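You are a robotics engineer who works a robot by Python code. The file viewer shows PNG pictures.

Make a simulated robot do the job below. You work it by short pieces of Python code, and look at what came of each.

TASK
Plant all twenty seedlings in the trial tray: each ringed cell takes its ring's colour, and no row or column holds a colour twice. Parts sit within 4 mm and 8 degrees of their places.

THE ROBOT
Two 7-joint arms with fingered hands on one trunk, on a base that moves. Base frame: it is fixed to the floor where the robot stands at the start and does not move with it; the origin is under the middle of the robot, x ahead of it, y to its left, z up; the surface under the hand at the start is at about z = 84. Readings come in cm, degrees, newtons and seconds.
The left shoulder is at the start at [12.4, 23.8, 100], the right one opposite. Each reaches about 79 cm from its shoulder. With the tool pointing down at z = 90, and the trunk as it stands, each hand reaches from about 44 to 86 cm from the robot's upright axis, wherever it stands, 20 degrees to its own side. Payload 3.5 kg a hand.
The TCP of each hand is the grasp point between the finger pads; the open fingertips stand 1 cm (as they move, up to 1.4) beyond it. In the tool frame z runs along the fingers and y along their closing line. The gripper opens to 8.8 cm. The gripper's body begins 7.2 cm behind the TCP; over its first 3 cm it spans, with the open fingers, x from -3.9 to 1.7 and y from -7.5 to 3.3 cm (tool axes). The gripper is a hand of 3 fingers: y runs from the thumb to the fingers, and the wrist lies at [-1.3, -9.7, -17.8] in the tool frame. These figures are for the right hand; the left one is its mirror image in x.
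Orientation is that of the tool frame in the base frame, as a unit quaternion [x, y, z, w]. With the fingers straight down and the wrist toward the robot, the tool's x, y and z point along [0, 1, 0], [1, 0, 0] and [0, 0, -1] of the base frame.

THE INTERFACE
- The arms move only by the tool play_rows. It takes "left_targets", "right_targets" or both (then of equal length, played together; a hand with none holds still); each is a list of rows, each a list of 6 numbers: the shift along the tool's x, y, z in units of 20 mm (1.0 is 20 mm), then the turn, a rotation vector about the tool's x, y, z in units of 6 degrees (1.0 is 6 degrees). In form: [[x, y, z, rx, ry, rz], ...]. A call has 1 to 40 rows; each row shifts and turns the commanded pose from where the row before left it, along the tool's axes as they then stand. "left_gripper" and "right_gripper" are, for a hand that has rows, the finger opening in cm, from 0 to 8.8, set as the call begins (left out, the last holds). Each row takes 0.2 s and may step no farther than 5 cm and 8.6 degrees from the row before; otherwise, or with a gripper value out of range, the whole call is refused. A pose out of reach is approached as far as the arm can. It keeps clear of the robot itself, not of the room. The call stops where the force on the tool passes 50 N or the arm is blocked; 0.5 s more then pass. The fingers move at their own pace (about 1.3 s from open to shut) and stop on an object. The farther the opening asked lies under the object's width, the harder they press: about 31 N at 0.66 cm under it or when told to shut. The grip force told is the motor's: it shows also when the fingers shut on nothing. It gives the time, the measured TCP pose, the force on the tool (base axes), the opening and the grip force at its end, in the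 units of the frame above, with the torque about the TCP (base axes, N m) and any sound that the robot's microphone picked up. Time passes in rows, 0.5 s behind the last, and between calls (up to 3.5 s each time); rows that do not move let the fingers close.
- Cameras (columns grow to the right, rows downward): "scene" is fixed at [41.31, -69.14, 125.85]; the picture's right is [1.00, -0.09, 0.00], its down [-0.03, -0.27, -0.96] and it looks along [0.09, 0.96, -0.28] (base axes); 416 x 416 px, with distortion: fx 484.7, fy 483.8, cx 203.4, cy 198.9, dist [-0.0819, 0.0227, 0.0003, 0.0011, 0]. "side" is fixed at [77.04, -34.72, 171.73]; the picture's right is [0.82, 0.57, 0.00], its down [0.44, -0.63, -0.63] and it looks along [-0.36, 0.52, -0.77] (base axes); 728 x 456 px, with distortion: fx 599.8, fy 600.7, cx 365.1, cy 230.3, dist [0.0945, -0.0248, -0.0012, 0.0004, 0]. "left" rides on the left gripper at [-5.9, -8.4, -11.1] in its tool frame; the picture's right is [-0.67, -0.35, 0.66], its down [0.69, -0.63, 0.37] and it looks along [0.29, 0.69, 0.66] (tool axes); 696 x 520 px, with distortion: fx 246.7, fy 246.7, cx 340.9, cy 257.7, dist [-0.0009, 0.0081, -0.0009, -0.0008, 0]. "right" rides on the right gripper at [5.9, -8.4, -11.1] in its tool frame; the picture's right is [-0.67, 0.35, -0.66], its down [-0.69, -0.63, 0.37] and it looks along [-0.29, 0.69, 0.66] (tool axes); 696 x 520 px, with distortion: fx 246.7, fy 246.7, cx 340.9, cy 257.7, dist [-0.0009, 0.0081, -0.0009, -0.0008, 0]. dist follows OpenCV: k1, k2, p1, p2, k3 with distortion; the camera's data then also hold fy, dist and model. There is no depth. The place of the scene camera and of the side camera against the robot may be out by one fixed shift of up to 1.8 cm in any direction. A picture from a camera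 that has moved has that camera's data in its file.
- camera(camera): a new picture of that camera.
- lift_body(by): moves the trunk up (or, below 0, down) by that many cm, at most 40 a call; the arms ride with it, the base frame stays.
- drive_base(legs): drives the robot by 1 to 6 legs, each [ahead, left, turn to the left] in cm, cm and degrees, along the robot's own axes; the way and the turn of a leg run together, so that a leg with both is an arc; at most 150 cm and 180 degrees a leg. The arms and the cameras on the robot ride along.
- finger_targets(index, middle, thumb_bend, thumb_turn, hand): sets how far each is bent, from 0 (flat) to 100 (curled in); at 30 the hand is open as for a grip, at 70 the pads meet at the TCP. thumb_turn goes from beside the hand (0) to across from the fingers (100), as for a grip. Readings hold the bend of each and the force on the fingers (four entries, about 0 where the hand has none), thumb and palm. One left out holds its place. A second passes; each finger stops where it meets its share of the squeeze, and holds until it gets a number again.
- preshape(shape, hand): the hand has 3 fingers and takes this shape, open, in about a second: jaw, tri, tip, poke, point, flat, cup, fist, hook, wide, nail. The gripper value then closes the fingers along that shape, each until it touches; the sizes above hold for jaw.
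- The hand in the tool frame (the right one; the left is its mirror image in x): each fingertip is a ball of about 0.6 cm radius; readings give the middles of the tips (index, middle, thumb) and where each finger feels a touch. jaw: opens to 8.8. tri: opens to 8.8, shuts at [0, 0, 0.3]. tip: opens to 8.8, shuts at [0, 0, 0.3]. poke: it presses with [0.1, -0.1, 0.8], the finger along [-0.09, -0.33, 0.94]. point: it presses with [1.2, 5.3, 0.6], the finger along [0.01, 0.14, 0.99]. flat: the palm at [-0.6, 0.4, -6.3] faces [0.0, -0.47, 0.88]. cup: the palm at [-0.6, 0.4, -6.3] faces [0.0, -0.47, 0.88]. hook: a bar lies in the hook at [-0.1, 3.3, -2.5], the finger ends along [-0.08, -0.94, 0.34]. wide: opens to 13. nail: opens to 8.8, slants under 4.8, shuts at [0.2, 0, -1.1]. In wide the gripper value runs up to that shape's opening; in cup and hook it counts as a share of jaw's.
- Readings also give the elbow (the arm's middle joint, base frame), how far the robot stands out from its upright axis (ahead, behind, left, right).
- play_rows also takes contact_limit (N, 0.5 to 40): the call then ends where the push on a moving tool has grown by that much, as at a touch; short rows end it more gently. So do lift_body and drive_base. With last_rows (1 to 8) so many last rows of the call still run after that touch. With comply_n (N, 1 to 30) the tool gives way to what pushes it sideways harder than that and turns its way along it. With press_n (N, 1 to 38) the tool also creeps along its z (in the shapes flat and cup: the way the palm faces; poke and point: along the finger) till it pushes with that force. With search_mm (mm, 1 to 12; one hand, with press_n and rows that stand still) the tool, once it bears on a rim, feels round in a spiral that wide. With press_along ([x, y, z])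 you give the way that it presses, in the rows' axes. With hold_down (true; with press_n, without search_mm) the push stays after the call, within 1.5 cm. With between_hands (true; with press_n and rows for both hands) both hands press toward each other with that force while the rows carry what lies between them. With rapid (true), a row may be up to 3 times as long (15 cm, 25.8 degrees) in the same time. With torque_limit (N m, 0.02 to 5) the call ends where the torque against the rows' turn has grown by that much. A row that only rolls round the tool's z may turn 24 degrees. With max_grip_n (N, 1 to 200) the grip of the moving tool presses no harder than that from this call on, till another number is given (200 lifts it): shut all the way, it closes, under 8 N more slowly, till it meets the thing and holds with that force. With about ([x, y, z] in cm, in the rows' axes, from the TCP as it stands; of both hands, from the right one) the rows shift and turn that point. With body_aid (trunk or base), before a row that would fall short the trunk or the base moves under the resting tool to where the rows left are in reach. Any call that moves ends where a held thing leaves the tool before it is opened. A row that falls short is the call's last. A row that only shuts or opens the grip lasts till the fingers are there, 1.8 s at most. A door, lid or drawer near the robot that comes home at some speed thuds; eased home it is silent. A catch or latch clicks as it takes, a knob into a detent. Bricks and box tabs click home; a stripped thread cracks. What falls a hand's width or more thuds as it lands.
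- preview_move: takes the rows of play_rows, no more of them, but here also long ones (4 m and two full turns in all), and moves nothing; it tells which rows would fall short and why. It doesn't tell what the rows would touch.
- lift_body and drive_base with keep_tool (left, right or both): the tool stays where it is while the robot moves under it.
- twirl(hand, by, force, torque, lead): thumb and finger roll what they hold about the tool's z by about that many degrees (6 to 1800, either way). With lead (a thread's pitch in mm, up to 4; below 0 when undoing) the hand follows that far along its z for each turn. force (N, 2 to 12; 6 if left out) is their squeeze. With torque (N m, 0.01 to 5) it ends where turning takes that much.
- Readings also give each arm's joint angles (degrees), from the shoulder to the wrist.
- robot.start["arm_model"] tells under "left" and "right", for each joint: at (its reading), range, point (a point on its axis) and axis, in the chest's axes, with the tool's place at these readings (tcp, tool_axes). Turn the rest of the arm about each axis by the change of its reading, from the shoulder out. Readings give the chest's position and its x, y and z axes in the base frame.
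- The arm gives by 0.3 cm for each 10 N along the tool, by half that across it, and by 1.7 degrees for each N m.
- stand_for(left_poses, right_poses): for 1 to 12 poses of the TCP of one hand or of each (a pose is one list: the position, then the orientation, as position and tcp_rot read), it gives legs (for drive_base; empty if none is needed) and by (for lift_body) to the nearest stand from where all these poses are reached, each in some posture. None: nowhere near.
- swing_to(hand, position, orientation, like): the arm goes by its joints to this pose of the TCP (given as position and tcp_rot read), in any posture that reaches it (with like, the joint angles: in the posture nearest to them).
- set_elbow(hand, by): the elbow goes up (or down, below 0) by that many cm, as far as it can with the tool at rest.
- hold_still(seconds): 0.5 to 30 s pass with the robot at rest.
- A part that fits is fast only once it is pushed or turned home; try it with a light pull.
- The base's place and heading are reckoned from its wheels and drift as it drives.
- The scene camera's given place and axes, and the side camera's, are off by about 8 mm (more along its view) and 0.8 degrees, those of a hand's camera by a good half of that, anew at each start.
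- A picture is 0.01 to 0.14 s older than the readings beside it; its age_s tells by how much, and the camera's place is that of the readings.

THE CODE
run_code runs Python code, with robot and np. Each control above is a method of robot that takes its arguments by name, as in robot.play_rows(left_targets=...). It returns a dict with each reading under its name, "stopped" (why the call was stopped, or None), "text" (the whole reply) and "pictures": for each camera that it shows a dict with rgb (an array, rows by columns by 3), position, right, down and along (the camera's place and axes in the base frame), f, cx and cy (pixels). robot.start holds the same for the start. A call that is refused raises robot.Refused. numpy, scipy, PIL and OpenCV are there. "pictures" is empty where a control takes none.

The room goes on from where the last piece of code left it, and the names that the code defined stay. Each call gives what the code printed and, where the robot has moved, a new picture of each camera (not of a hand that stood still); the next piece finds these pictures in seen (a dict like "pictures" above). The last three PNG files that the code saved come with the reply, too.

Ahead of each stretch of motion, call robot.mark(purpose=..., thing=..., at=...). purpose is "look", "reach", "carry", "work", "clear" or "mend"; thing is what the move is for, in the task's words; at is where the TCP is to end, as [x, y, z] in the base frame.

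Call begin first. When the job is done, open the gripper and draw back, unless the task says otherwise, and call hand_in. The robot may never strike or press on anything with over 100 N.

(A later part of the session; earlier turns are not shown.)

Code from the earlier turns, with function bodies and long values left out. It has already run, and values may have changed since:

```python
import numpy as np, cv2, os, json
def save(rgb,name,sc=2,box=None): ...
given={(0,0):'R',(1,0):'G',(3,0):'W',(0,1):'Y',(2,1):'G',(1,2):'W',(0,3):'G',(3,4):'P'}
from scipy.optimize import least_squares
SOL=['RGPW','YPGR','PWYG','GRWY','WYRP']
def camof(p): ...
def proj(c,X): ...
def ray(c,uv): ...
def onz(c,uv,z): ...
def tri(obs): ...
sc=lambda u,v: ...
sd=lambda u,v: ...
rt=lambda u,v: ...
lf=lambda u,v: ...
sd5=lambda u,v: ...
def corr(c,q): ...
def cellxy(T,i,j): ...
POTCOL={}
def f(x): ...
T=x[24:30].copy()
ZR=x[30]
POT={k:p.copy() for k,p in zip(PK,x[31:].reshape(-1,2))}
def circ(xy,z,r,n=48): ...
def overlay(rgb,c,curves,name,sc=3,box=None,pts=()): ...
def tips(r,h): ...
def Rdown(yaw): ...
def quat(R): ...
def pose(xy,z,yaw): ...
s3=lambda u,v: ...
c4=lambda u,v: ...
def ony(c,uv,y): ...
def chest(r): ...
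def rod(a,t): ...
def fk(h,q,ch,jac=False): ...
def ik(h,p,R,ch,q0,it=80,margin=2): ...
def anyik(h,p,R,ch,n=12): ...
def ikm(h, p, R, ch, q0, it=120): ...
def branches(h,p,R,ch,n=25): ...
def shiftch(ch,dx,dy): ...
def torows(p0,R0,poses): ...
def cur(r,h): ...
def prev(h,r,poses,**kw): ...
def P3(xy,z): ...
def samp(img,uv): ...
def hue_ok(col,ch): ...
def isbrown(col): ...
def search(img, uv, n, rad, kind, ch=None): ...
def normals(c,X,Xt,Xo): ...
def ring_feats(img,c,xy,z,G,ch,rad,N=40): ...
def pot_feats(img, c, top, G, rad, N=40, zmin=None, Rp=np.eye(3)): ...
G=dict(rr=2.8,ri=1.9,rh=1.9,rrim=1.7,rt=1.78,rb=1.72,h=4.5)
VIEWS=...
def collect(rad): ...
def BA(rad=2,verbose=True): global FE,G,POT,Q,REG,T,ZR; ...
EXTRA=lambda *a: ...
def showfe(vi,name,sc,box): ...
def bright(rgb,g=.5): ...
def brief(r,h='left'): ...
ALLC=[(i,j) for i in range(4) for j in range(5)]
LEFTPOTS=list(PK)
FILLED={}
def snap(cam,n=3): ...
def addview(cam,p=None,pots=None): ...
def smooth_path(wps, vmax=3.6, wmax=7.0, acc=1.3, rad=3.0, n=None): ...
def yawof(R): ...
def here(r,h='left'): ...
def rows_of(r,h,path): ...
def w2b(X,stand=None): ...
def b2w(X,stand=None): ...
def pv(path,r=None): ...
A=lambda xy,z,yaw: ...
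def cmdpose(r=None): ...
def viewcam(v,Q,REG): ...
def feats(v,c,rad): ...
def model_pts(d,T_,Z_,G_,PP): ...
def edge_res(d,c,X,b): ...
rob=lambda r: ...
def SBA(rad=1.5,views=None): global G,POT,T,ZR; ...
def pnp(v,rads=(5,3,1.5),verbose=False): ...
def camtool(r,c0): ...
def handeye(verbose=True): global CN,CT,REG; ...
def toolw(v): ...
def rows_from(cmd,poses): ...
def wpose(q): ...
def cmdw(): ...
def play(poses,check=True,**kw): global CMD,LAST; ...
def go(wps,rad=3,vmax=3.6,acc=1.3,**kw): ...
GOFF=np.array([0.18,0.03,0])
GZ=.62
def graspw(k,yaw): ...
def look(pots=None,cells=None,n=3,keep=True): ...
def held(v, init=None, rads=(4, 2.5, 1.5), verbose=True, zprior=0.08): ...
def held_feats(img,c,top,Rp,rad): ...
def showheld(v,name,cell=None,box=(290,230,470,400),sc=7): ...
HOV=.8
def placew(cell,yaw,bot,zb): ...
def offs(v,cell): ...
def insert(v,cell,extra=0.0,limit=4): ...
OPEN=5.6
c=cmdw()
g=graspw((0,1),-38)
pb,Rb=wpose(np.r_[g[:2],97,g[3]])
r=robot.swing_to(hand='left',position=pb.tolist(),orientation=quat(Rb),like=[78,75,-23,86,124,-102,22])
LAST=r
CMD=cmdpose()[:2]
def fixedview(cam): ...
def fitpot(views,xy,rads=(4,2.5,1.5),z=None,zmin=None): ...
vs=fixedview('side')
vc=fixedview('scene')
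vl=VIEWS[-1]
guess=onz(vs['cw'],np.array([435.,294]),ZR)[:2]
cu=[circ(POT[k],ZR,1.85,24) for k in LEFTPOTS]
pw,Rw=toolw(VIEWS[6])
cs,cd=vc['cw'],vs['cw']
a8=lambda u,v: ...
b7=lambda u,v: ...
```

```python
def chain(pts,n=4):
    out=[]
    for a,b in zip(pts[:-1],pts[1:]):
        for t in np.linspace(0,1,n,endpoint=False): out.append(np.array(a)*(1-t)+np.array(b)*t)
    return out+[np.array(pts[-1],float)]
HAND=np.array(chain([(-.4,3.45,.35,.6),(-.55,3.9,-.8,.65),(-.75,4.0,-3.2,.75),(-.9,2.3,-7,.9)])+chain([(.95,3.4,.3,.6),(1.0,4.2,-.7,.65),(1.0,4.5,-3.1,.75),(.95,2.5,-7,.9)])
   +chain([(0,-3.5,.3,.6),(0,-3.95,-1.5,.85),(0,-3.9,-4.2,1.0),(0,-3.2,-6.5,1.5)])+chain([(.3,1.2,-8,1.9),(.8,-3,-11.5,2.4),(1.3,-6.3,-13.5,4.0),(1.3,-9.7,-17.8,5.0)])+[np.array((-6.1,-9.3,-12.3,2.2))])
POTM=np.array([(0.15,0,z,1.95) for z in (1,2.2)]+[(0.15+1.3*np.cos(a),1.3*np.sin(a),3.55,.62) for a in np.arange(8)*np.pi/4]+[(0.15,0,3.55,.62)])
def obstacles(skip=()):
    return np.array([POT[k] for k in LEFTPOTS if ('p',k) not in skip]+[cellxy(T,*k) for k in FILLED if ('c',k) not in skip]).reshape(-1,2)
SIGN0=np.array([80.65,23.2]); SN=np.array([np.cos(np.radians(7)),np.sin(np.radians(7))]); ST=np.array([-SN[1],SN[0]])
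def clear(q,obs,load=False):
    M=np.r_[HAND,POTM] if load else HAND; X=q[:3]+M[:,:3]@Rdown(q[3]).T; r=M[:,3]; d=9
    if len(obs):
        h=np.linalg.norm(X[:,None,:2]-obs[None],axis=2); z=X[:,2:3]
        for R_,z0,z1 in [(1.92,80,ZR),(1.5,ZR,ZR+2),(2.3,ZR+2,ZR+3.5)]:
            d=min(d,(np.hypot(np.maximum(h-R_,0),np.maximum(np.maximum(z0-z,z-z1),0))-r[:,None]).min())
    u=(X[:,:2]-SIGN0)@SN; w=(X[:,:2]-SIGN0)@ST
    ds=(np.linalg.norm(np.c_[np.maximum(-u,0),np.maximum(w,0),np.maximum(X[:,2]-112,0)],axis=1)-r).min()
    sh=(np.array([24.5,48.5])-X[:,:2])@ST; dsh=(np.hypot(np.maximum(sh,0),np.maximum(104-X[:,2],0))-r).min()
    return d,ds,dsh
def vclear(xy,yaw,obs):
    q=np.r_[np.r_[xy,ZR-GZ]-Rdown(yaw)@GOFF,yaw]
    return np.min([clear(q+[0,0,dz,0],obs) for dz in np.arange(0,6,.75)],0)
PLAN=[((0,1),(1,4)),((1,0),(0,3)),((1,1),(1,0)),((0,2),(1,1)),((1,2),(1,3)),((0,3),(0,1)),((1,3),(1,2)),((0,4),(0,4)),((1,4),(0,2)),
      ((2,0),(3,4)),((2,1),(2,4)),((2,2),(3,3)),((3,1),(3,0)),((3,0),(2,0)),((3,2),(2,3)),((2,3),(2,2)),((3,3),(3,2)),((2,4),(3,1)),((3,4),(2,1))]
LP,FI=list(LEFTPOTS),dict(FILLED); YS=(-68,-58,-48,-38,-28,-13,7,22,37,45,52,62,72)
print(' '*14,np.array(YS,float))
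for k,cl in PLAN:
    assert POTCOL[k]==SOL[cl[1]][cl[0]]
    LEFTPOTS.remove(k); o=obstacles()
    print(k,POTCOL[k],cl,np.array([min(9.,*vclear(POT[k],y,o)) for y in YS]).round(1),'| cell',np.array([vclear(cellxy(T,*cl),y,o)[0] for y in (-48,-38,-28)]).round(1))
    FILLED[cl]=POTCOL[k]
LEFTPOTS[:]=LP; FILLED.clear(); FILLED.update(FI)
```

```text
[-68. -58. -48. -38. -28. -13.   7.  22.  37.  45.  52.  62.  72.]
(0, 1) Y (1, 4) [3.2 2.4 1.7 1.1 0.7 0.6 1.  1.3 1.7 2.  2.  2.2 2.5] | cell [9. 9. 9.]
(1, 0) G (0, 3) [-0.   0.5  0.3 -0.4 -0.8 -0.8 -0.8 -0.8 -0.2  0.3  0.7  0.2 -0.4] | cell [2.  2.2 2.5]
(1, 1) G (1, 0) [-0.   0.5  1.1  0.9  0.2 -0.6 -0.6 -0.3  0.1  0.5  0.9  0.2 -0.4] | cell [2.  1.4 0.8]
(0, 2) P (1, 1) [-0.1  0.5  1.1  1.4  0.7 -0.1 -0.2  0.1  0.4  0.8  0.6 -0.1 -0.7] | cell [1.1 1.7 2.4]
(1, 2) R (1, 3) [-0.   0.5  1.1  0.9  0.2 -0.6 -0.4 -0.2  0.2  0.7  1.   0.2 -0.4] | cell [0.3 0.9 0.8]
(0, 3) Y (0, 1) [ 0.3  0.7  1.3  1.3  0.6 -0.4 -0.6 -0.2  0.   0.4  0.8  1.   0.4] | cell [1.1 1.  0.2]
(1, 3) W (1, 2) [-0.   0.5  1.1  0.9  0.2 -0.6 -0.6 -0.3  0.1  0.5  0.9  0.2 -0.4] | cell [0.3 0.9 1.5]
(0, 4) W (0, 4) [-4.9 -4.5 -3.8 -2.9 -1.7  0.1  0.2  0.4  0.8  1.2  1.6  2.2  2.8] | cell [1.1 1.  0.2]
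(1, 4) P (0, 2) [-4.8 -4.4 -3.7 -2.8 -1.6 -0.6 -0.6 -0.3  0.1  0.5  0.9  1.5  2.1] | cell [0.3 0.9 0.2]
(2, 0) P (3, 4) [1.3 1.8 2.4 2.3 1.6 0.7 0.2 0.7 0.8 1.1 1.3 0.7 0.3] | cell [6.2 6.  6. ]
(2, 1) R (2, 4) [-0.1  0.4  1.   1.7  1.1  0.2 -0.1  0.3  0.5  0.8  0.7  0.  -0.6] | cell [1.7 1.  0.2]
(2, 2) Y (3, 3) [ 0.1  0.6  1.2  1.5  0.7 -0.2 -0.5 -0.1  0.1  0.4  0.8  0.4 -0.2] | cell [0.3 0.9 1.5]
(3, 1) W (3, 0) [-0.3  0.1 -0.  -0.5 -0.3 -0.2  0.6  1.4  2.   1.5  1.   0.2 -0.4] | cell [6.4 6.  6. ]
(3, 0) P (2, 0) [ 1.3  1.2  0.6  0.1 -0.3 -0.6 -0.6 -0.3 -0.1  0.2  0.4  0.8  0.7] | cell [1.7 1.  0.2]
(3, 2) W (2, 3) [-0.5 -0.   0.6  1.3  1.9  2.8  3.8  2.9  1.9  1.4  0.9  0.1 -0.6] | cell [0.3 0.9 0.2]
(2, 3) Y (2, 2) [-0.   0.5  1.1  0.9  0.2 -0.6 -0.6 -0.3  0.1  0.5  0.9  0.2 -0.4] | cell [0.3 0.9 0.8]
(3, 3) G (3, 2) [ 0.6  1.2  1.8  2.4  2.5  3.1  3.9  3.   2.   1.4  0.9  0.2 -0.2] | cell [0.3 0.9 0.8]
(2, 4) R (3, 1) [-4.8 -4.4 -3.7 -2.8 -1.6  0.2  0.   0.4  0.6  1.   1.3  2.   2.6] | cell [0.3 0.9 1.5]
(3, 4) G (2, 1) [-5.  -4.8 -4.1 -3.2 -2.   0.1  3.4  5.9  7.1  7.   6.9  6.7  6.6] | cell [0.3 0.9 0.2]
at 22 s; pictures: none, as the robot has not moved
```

```python
NAME=dict(R='red',G='green',P='purple',Y='yellow',W='white'); HZ=95.2; CY=-38
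def freecells(ex=()): return [c for c in ALLC if (c not in FILLED or c in given) and c not in ex]
def pathclear(path,obs,load):
    fine=np.concatenate([np.linspace(a,b,4,endpoint=False) for a,b in zip(path[:-1],path[1:])]+[path[-1:]])
    return np.min([clear(q,obs,load) for q in fine],0)
def carry_wps(c,hv,obs):
    for zc in (95.,96.,97.,98.,99.,100.,101.):
        for rad in ([3.5,2.5],[2.,2.]):
            wps=[np.r_[c[:2],zc,c[3]],np.r_[hv[:2],zc,hv[3]],hv]
            path=smooth_path([c]+wps,rad=rad); fine=smooth_path([c]+wps,rad=rad,vmax=.9,wmax=7/4,acc=9)
            mid=[q for q in fine if np.hypot(*(q[:2]-c[:2]))>.7 and np.hypot(*(q[:2]-hv[:2]))>.7]
            if min(clear(q,obs,True)[0] for q in mid)>.85 and min(q[2] for q in mid)>T[5]+4.2+1.0-(0 if False else 0) or (min(clear(q,obs,True)[0] for q in mid)>.85 and min(q[2] for q in mid if q[1]<10)>T[5]+5.3): return wps,rad
    return wps,rad
def reach_wps(c,g):
    hv=np.r_[g[:2],HZ,g[3]]
    if c[2]<94: return [np.r_[c[:2],97.,c[3]],np.r_[hv[:2],97.,hv[3]],hv],[2.8,1.7]
    return [hv],3
def cycle_ok(k,yaw,cell,cy=CY):
    c=cmdw(); g=graspw(k,yaw); wps,_=reach_wps(c,g); hv=placew(cell,cy,np.array([.15,0,4.14]),T[5]+HOV)
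    W=wps+[g,g+[0,0,9,0],np.r_[hv[:2],98,cy],hv-[0,0,3.5,0],np.r_[hv[:2],97,cy]]
    t=robot.preview_move(left_targets=rows_from(CMD,[wpose(q) for q in W]))['text'].split('\n')[0]
    assert t.startswith('every'),t
def reach(k,yaw):
    g=graspw(k,yaw); wps,rad=reach_wps(cmdw(),g)
    robot.mark(purpose='reach',thing=NAME[POTCOL[k]]+' seedling',at=w2b(g[:3]).round(1).tolist())
    r=go(wps,rad=rad); assert not r['stopped']
def confirm(k):
    v=look(cells=freecells()); assert v['fit'][1]<.5 and v['fit'][0]>150,'poor fit'
    vs=fixedview('side'); xy,n,m=fitpot([v],POT[k]); print('  pot',k,'shift',xy-POT[k],n,m)
    assert n>=18 and np.abs(xy-POT[k]).max()<.2,'pot not where expected'
    for kk in LEFTPOTS:
        if kk!=k and np.linalg.norm(POT[kk]-POT[k])<11:
            xy2,n2,m2=fitpot([v,vs],POT[kk],rads=(2.5,1.5))
            if n2<12 or np.abs(xy2-POT[kk]).max()>.2: print('  neighbour doubtful',kk,xy2-POT[kk],n2)
    return v
def grasp(k,yaw,v):
    global HELD
    err=np.r_[toolw(v)[0]-cmdw()[:3],0]; g=graspw(k,yaw)-err
    r=go([g+[0,0,5,0],g],rad=1.,vmax=2,acc=.8,contact_limit=5); assert not r['stopped']
    p=snap('left',2); h=held(dict(img=p['img']),[GOFF[0],GOFF[1],-GZ,0,0]); assert np.abs(h['top'][:2]-GOFF[:2]).max()<.35 and len(h['fs'][0][1])>15
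    r=play([CMD],check=False,left_gripper=0,max_grip_n=8); print('  touch',r.get('left_touch'),r['left_finger forces'])
    assert r['left_gripper_width']>2.5 and r['left_grasp_force']>5
    LEFTPOTS.remove(k); p=snap('left',2); HELD=held(dict(img=p['img']),h['x'])
ERRC=np.array([-.08,0,.15,0])
def carry(k,cell,cy=CY):
    global HELD
    hv=placew(cell,cy,HELD['bot']+[-.05,0,0],T[5]+HOV)-ERRC; c=cmdw(); obs=obstacles(); wps,rad=carry_wps(c,hv,obs); print('  carry z',wps[0][2],rad)
    robot.mark(purpose='carry',thing=NAME[POTCOL[k]]+' seedling',at=w2b(hv[:3]-[0,0,3.45]).round(1).tolist())
    r=go(wps,rad=rad); assert not r['stopped'] and r['left_gripper_width']>2.5
    v=look(cells=freecells()); HELD=held(v,HELD['x']); showheld(v,'a.png',cell,sc=5); return v
k,cell=PLAN[0]
cycle_ok(k,-45,cell); reach(k,-45); v=confirm(k); grasp(k,-45,v); v=carry(k,cell); offs(v,cell);
```

```text
t 23.7 stop=None | left p [54.93 17.21 95.11] yaw -45.2 tilt 0.3 F [-0.3, 0.2, 0.4] w 5.73 gf 0.0 el [ 26.  37. 100.] q [ 76.  72. -25.  92. 122. -98.  20.]
  look fit (998, 0.3) tool [54.99 16.97 95.25] vs reading [ 0.04  0.07 -0.1 ] [ 0.08  0.01 -0.01] vs cmd [-0.04  0.03  0.05] [ 0.26 -0.24 -0.02]
  pot (0, 1) shift [-0.    0.02] 34 0.36
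t 26.7 stop=None | left p [54.86 17.21 88.87] yaw -45.2 tilt 0.3 F [0.3, 0.1, 0.5] w 5.73 gf 0.0 el [25. 37. 96.] q [ 67.  70. -24.  95. 115. -90.  16.]
  held top [ 0.16  0.15 -0.63] tilt [-1.24 -0.21] bottom [0.14 0.25 4.12] n [('rim', 33), ('sil', 37)] med 0.36 sd [0.03 0.04 0.06 0.42 0.25]
t 28.2 stop=None | left p [54.86 17.23 88.88] yaw -45.2 tilt 0.3 F [-0.3, 1.1, 0.1] w 3.08 gf 8.1 el [25. 37. 96.] q [ 67.  70. -24.  95. 115. -90.  16.]
  touch [[-0.37, 1.65, 0.37], [0.81, 1.62, 0.32], [0.02, -1.97, 0.34]] [2.8, 1.9, 0.0, 0.0, 4.6, 0.0]
  held top [ 0.13 -0.15 -0.59] tilt [-0.85 -0.44] bottom [ 0.1  -0.08  4.16] n [('rim', 34), ('sil', 28)] med 0.31 sd [0.02 0.05 0.07 0.47 0.24]
  carry z 95.0 [3.5, 2.5]
t 32.6 stop=None | left p [ 51.17 -25.6   92.08] yaw -38.5 tilt 0.1 F [0.7, -0.7, 0.2] w 2.98 gf 8.0 el [ 37.   8. 102.] q [109.  18. -56.  78.  89. -95.  70.]
  look fit (253, 0.29) tool [ 51.5  -25.89  92.21] vs reading [0.17 0.07 0.02] [ 0.06  0.   -0.  ] vs cmd [ 0.11  0.1  -0.01] [ 0.07 -0.05 -0.26]
  held top [ 0.09 -0.18 -0.6 ] tilt [-0.94 -1.55] bottom [-0.04 -0.1   4.14] n [('rim', 35), ('sil', 52)] med 0.38 sd [0.02 0.05 0.07 0.32 0.21]
  bottom-cell [0.12 0.06] top-cell [0.14 0.2 ] bottom over tray 0.66 rim over tray 5.40
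at 33 s; pictures: scene, left, side, a.png
```

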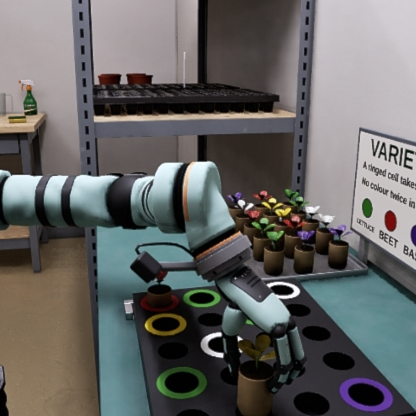

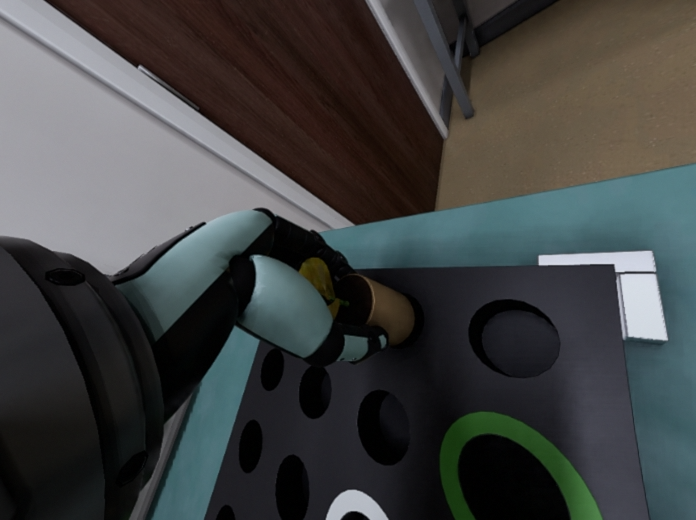

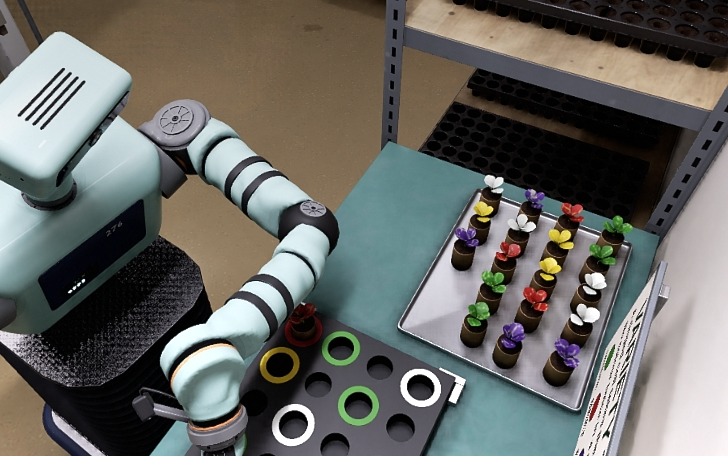

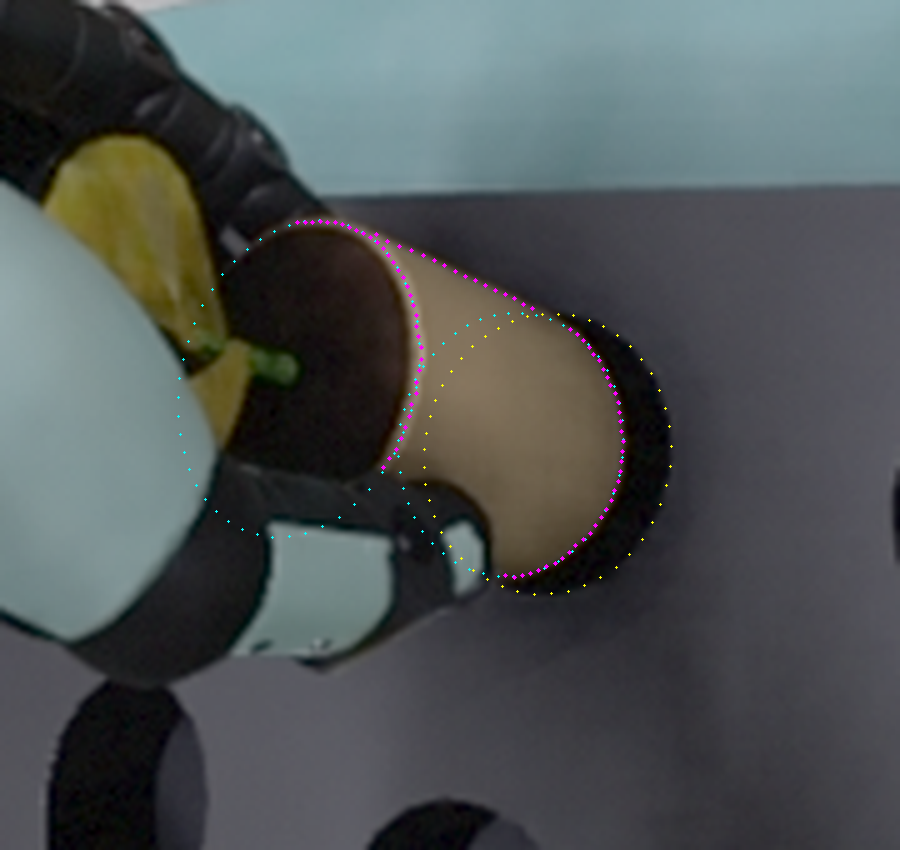

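```python
GOFF=np.array([.13,-.12,0]); ERRC=np.array([0,0.04,.05,0])
def seat(v,k,cell):
    b,t=offs(v,cell); assert v['fit'][1]<.5 and v['fit'][0]>100 and np.abs(b[:2]-cellxy(T,*cell)).max()<.45 and sum(len(f[1]) for f in v['held']['fs'])>45
    r=insert(v,cell,extra=.05)
    v2=look(cells=freecells([cell]),keep=False,n=2); held(v2,v['held']['x']); b,t=offs(v2,cell)
    assert t[2]-T[5]<2.35,'not seated'
    c=cmdw(); robot.mark(purpose='clear',thing=NAME[POTCOL[k]]+' seedling',at=w2b(c[:3]).round(1).tolist())
    play([CMD],check=False,left_gripper=OPEN); FILLED[cell]=POTCOL[k]
def fetch(k,yaw,cell,cy=CY):
    assert POTCOL[k]==SOL[cell[1]][cell[0]] and cell not in FILLED
    cycle_ok(k,yaw,cell,cy); reach(k,yaw); v=confirm(k); grasp(k,yaw,v); v=carry(k,cell,cy); offs(v,cell); return v
seat(v,k,cell)
k,cell=(1,1),(0,3); v=fetch(k,-44,cell)
```

```text
bottom-cell [0.12 0.06] top-cell [0.14 0.2 ] bottom over tray 0.66 rim over tray 5.40
  bottom-cell [0.12 0.06] top-cell [0.14 0.2 ] bottom over tray 0.66 rim over tray 5.40
t 34.8 stop=None | left p [ 51.02 -25.98  88.73] yaw -38.0 tilt 0.2 F [0.4, 0.1, 0.8] w 2.99 gf 7.6 el [ 37.   8. 100.] q [105.  18. -58.  79.  85. -92.  71.]
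  look fit (223, 0.26) tool [ 51.37 -26.12  89.  ] vs reading [ 0.09 -0.1   0.05] [ 0.04 -0.07  0.07] vs cmd [ 0.11 -0.03  0.14] [ 0.18 -0.04  0.2 ]
  held top [ 0.11 -0.15 -0.6 ] tilt [-0.95 -0.04] bottom [ 0.1  -0.07  4.15] n [('rim', 35), ('sil', 10)] med 0.25 sd [0.03 0.07 0.08 1.18 0.82]
  bottom-cell [ 0.11 -0.07] top-cell [ 0.04 -0.03] bottom over tray -2.55 rim over tray 2.20
t 36.1 stop=None | left p [ 51.03 -25.89  88.76] yaw -38.0 tilt 0.2 F [0.4, 0.1, -0.9] w 5.79 gf 0.1 el [ 37.   8. 100.] q [105.  18. -58.  79.  85. -92.  71.]
t 40.9 stop=None | left p [62.31 22.52 95.23] yaw -44.1 tilt 0.0 F [0.5, 0.3, 0.1] w 5.81 gf 0.0 el [ 30.  33. 101.] q [  86.   63.  -28.   63.  120. -104.    4.]
  look fit (649, 0.32) tool [62.39 22.42 95.36] vs reading [ 0.02 -0.03 -0.08] [ 0.01  0.04 -0.02] vs cmd [-0.01 -0.08  0.16] [-0.01  0.08  0.23]
  pot (1, 1) shift [0.01 0.  ] 28 0.47
t 43.9 stop=None | left p [62.43 22.79 88.65] yaw -44.1 tilt 0.0 F [0.3, 0.0, 0.7] w 5.81 gf 0.1 el [29. 34. 97.] q [ 77.  62. -26.  66. 115. -96.  -0.]
  held top [ 0.06  0.03 -0.65] tilt [-1.53 -0.06] bottom [0.05 0.16 4.1 ] n [('rim', 33), ('sil', 29)] med 0.22 sd [0.03 0.04 0.07 0.44 0.25]
t 45.4 stop=None | left p [62.43 22.78 88.67] yaw -44.1 tilt 0.2 F [-0.3, -0.9, 0.0] w 3.15 gf 8.2 el [29. 34. 97.] q [ 77.  62. -26.  66. 115. -96.  -0.]
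  touch [[-0.43, 1.49, 0.3], [0.82, 1.38, 0.31], [0.01, -2.22, 0.16]] [3.3, 1.8, 0.0, 0.0, 5.0, 0.0]
  held top [ 0.08 -0.21 -0.66] tilt [-1.23 -0.11] bottom [ 0.08 -0.11  4.09] n [('rim', 33), ('sil', 31)] med 0.34 sd [0.02 0.05 0.06 0.44 0.23]
  carry z 99.0 [3.5, 2.5]
t 50.5 stop=None | left p [ 43.45 -19.98  92.25] yaw -38.2 tilt 0.0 F [-0.1, 0.2, -0.7] w 2.92 gf 8.2 el [ 37.  15. 103.] q [ 107.   31.  -59.  106.   95. -101.   89.]
  look fit (470, 0.28) tool [ 43.83 -20.2   92.23] vs reading [ 0.2  -0.01  0.  ] [ 0.1  -0.07  0.07] vs cmd [ 0.06 -0.08 -0.02] [-0.06 -0.11  0.17]
  held top [ 0.06 -0.27 -0.72] tilt [0.03 0.52] bottom [ 0.1  -0.28  4.03] n [('rim', 40), ('sil', 51)] med 0.39 sd [0.02 0.04 0.06 0.29 0.21]
  bottom-cell [-0.01  0.03] top-cell [-0.05  0.  ] bottom over tray 0.79 rim over tray 5.54
at 51 s; pictures: scene, left, side, a.png
```

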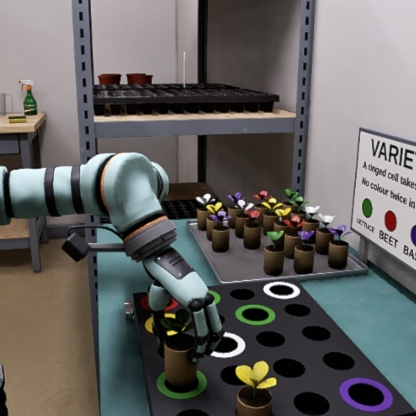

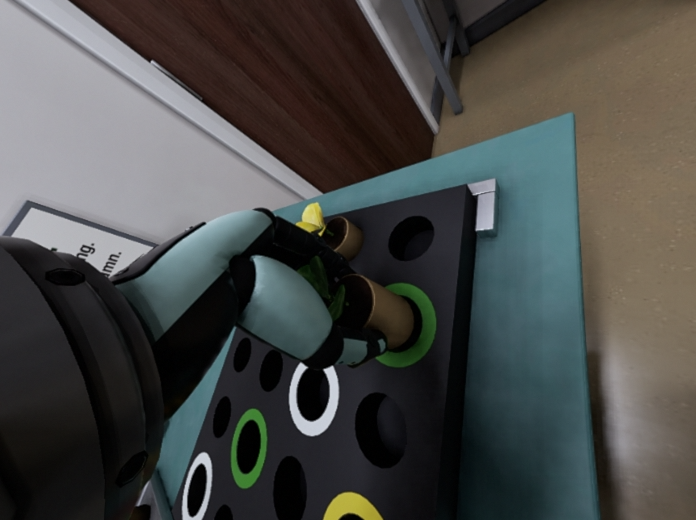

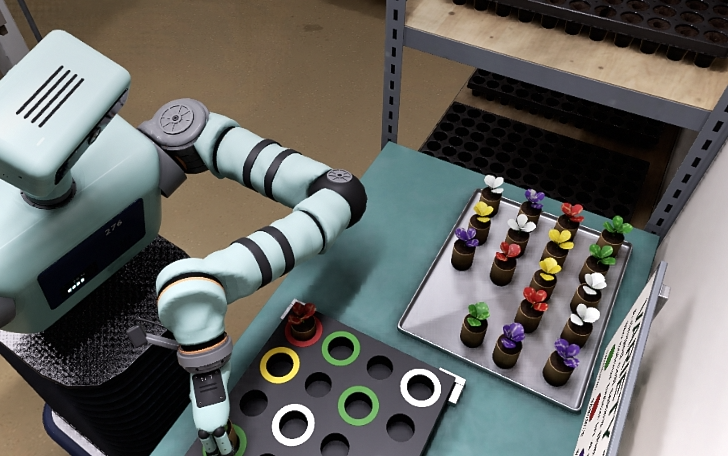

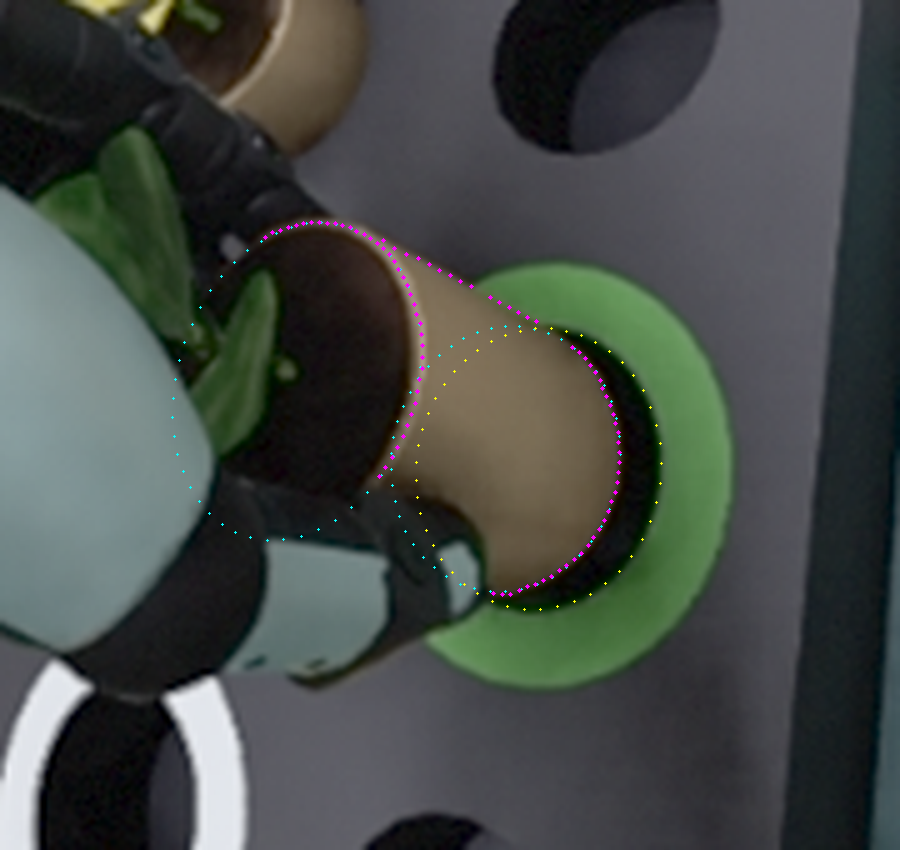

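```python
GOFF=np.array([.1,-.2,0]); SEAT=2.03
seat(v,k,cell)
k,cell=(1,0),(1,0)
LEFTPOTS.remove(k); o=obstacles(); print([(y,round(vclear(POT[k],y,o)[0],1)) for y in (-70,-62,-55)]); LEFTPOTS.append(k)
v=fetch(k,-62,cell)
```

```text
bottom-cell [-0.01  0.03] top-cell [-0.05  0.  ] bottom over tray 0.79 rim over tray 5.54
  bottom-cell [-0.01  0.03] top-cell [-0.05  0.  ] bottom over tray 0.79 rim over tray 5.54
t 52.7 stop=None | left p [ 43.53 -19.84  88.68] yaw -38.2 tilt 0.2 F [0.9, -0.4, 2.0] w 2.95 gf 8.2 el [ 37.  15. 101.] q [103.  31. -61. 107.  89. -99.  89.]
  look fit (393, 0.29) tool [ 43.86 -20.15  88.81] vs reading [0.05 0.06 0.13] [0.24 0.06 0.08] vs cmd [ 0.08 -0.01  0.13] [-0.06 -0.16  0.19]
  held top [ 0.1  -0.25 -0.74] tilt [-1.36  0.87] bottom [ 0.18 -0.14  4.01] n [('rim', 37), ('sil', 10)] med 0.29 sd [0.03 0.06 0.08 0.92 0.66]
  bottom-cell [0.18 0.06] top-cell [0.03 0.08] bottom over tray -2.61 rim over tray 2.14
t 54.1 stop=None | left p [ 43.54 -19.79  88.68] yaw -38.2 tilt 0.0 F [-0.2, 0.3, -0.5] w 5.53 gf 0.0 el [ 37.  15. 101.] q [102.  31. -61. 107.  89. -99.  89.]
[(-70, np.float64(1.8)), (-62, np.float64(1.3)), (-55, np.float64(0.7))]
t 58.2 stop=None | left p [63.23 15.65 95.05] yaw -61.9 tilt 0.2 F [0.3, -0.1, 0.8] w 5.56 gf 0.1 el [ 33.  28. 101.] q [  93.   53.  -30.   54.  126. -111.   -6.]
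  look fit (853, 0.26) tool [63.36 15.57 95.12] vs reading [0.09 0.05 0.12] [ 0.03 -0.05  0.01] vs cmd [ 0.1  -0.14 -0.08] [0.08 0.18 0.32]
  pot (1, 0) shift [-0. -0.] 28 0.46
  cmd drift [ 0.1  -0.02  0.02]
t 61.1 stop=None | left p [62.99 15.86 88.81] yaw -62.3 tilt 0.3 F [0.1, -0.1, -0.2] w 5.56 gf 0.1 el [32. 29. 98.] q [  84.   53.  -28.   59.  122. -104.  -11.]
  held top [ 0.15 -0.11 -0.59] tilt [-1.49  0.4 ] bottom [0.18 0.01 4.16] n [('rim', 36), ('sil', 27)] med 0.25 sd [0.03 0.05 0.07 0.46 0.23]
t 62.8 stop=None | left p [63.   15.85 88.81] yaw -62.3 tilt 0.3 F [0.6, -0.1, 0.2] w 3.22 gf 7.9 el [32. 29. 98.] q [  84.   53.  -28.   59.  122. -104.  -11.]
  touch [[-0.35, 1.7, 0.35], [0.83, 1.73, 0.34], [-0.04, -1.96, 0.25]] [4.9, 2.5, 0.0, 0.0, 7.4, 0.1]
  held top [ 0.2  -0.03 -0.54] tilt [-1.26 -0.32] bottom [0.18 0.08 4.21] n [('rim', 37), ('sil', 27)] med 0.27 sd [0.03 0.05 0.07 0.47 0.22]
  carry z 95.0 [3.5, 2.5]
t 65.4 stop=None | left p [47.76  1.31 92.19] yaw -38.4 tilt 0.3 F [-0.2, -0.2, -0.7] w 3.17 gf 7.9 el [ 30.  33. 100.] q [ 85.  63. -40. 118. 105. -96.  62.]
  look fit (814, 0.34) tool [47.97  1.01 92.36] vs reading [ 0.03 -0.   -0.01] [ 0.05 -0.02 -0.02] vs cmd [ 0.16  0.02 -0.01] [ 0.19 -0.3  -0.12]
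  held top [ 0.24 -0.02 -0.51] tilt [-1.07 -1.02] bottom [0.16 0.07 4.23] n [('rim', 38), ('sil', 31)] med 0.28 sd [0.02 0.05 0.07 0.4  0.24]
  bottom-cell [0.19 0.02] top-cell [0.15 0.13] bottom over tray 0.72 rim over tray 5.47
at 65 s; pictures: scene, left, side, a.png
```

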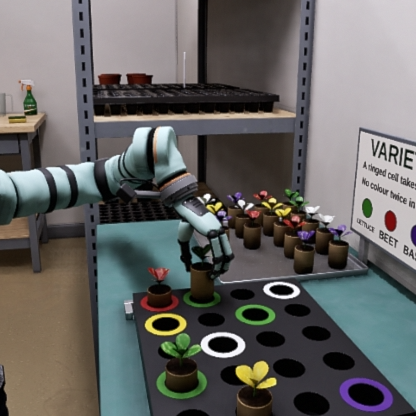

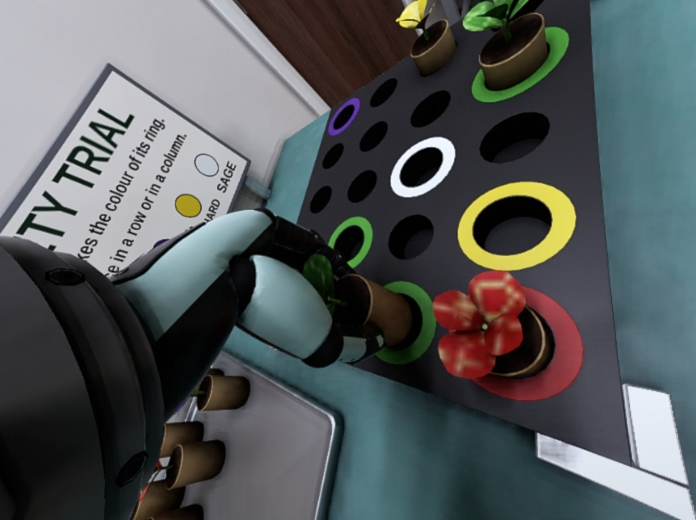

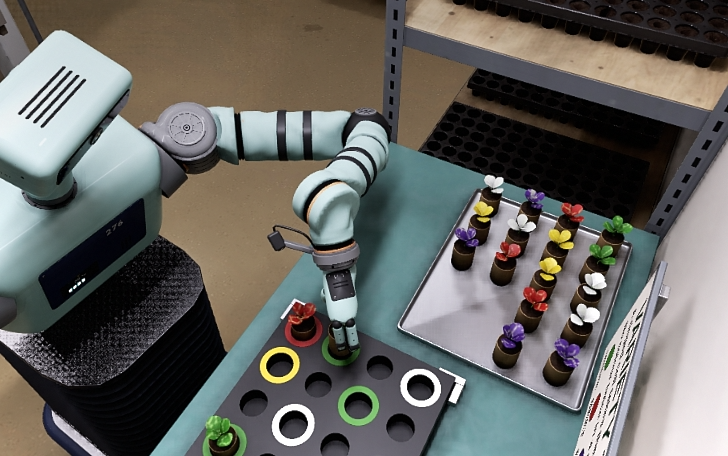

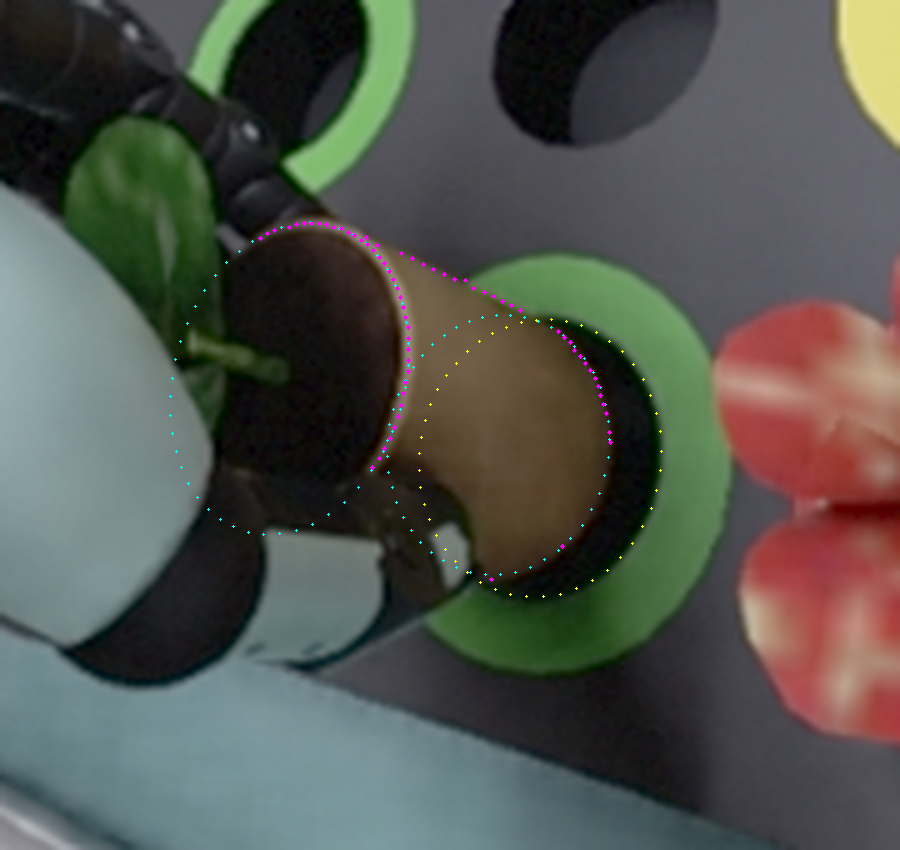

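```python
GOFF=np.array([.12,-.14,0]); ERRC=np.array([.08,0,.03,0])
seat(v,k,cell)
k,cell=(0,2),(1,1); v=fetch(k,-39,cell)
```

```text
bottom-cell [0.19 0.02] top-cell [0.15 0.13] bottom over tray 0.72 rim over tray 5.47
  bottom-cell [0.19 0.02] top-cell [0.15 0.13] bottom over tray 0.72 rim over tray 5.47
t 68.0 stop=stopped in row 9 (left hand): the force on the tool changed by as much as was asked; the commanded pose now lies on the row's line, as far along as the tool got | left p [47.59  1.22 88.95] yaw -38.6 tilt 0.2 F [0.5, -0.4, -0.1] w 3.08 gf 7.7 el [29. 33. 98.] q [ 80.  63. -40. 120.  99. -93.  61.]
clock: 68.0

  look fit (699, 0.35) tool [47.72  0.98 89.07] vs reading [-0.01  0.03  0.01] [0.08 0.01 0.02] vs cmd [0.   0.05 0.02] [ 0.13 -0.25 -0.18]
  held top [ 0.24 -0.03 -0.53] tilt [-0.08  0.21] bottom [ 0.26 -0.02  4.22] n [('rim', 35), ('sil', 11)] med 0.16 sd [0.03 0.05 0.07 0.63 0.56]
  bottom-cell [-0.07  0.12] top-cell [-0.11  0.1 ] bottom over tray -2.56 rim over tray 2.19
t 69.4 stop=None | left p [47.59  1.18 88.9 ] yaw -38.4 tilt 0.2 F [-0.6, 0.4, 0.2] w 5.58 gf 0.0 el [29. 33. 98.] q [ 80.  63. -40. 120.  99. -93.  61.]
t 72.5 stop=None | left p [54.39 28.46 95.1 ] yaw -39.2 tilt 0.1 F [-0.2, -0.3, 0.1] w 5.61 gf 0.0 el [ 22.  40. 101.] q [ 69.  82. -21.  82. 129. -97.   8.]
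  look fit (629, 0.32) tool [54.48 28.35 95.27] vs reading [-0.04  0.04  0.11] [-0.    0.09 -0.05] vs cmd [-0.    0.2   0.07] [-0.06 -0.12 -0.01]
  pot (0, 2) shift [ 0.   -0.01] 30 0.36
t 75.5 stop=None | left p [54.35 28.23 88.73] yaw -39.2 tilt 0.1 F [0.0, 0.1, 0.2] w 5.61 gf 0.0 el [20. 40. 98.] q [ 57.  79. -17.  86. 122. -89.   4.]
  held top [ 0.32 -0.1  -0.65] tilt [-0.93 -0.01] bottom [ 0.32 -0.02  4.1 ] n [('rim', 29), ('sil', 32)] med 0.37 sd [0.03 0.05 0.08 0.4  0.26]
t 77.0 stop=None | left p [54.34 28.24 88.76] yaw -39.2 tilt 0.1 F [-0.4, 0.3, 0.0] w 3.24 gf 4.7 el [20. 40. 98.] q [ 57.  79. -17.  86. 122. -89.   4.]
  touch [[-0.38, 1.64, 0.42], [0.8, 1.6, 0.31], [0.1, -2.05, 0.19]] [2.1, 1.9, 0.1, 0.0, 4.0, 0.1]
Traceback (most recent call last):
  File "code33", line 4, in <module>
    k,cell=(0,2),(1,1); v=fetch(k,-39,cell)
                          ~~~~~^^^^^^^^^^^^
  File "code31", line 12, in fetch
    cycle_ok(k,yaw,cell,cy); reach(k,yaw); v=confirm(k); grasp(k,yaw,v); v=carry(k,cell,cy); offs(v,cell); return v
                                                         ~~~~~^^^^^^^^^
  File "code30", line 43, in grasp
    assert r['left_gripper_width']>2.5 and r['left_grasp_force']>5
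           ^^^^^^^^^^^^^^^^^^^^^^^^^^^^^^^^^^^^^^^^^^^^^^^^^^^^^^^
AssertionError
at 77 s; pictures: scene, left, side
```

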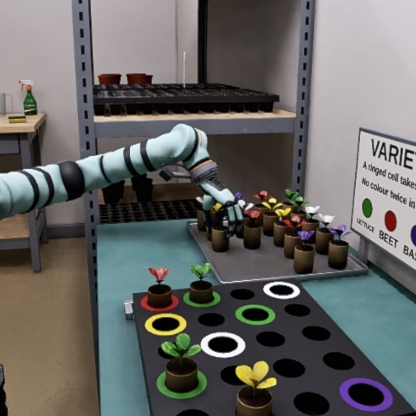

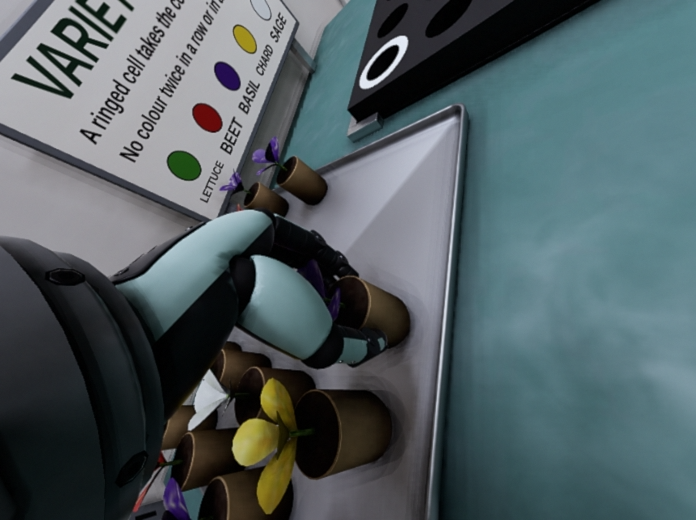

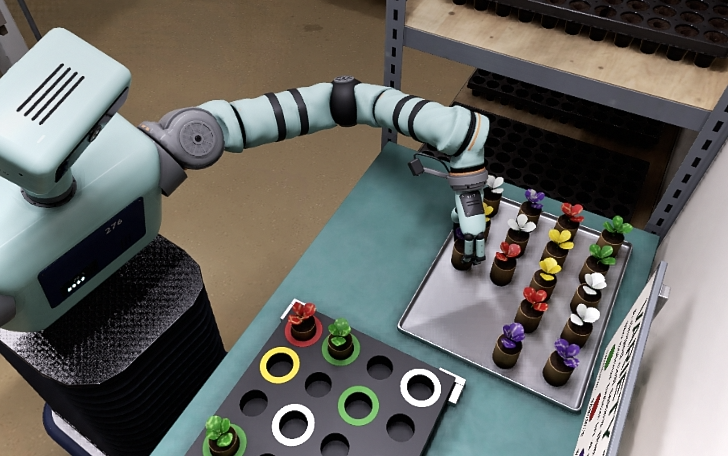

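```python
def grasp(k,yaw,v):
    global HELD
    err=np.r_[(toolw(v)[0]-cmdw()[:3])*.6,0]; g=graspw(k,yaw)-err
    r=go([g+[0,0,5,0],g],rad=1.,vmax=2,acc=.8,contact_limit=5); assert not r['stopped']
    p=snap('left',2); h=held(dict(img=p['img']),[GOFF[0],GOFF[1],-GZ,0,0]); assert np.abs(h['top'][:2]-GOFF[:2]).max()<.35 and len(h['fs'][0][1])>15
    r=play([CMD],check=False,left_gripper=0,max_grip_n=8); print('  touch',r.get('left_touch'),r['left_finger forces'])
    assert r['left_gripper_width']>2.5 and r['left_finger forces'][4]>2 and min(r['left_finger forces'][:2])>.4
    LEFTPOTS.remove(k); p=snap('left',2); HELD=held(dict(img=p['img']),h['x'])
LEFTPOTS.remove(k); p=snap('left',2); HELD=held(dict(img=p['img']),[.2,-.1,-.62,0,0])
v=carry(k,cell); offs(v,cell);
```

```text
held top [ 0.35 -0.11 -0.63] tilt [-0.73 -0.18] bottom [ 0.34 -0.05  4.12] n [('rim', 35), ('sil', 33)] med 0.37 sd [0.02 0.05 0.07 0.42 0.23]
  carry z 99.0 [3.5, 2.5]
t 81.1 stop=None | left p [48.23 -5.72 92.11] yaw -38.3 tilt 0.3 F [-0.4, 0.8, 0.0] w 3.16 gf 5.5 el [ 34.  27. 101.] q [ 93.  52. -48. 113. 100. -97.  69.]
  look fit (696, 0.37) tool [48.5  -6.   92.23] vs reading [ 0.02  0.09 -0.07] [ 0.01  0.03 -0.  ] vs cmd [-0.06 -0.08 -0.06] [ 0.19 -0.03 -0.16]
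  held top [ 0.41 -0.12 -0.66] tilt [-0.95 -2.71] bottom [ 0.18 -0.04  4.09] n [('rim', 35), ('sil', 45)] med 0.32 sd [0.02 0.05 0.06 0.36 0.25]
  bottom-cell [-0.2  -0.16] top-cell [-0.12  0.05] bottom over tray 0.74 rim over tray 5.49
at 81 s; pictures: scene, left, side, a.png
```

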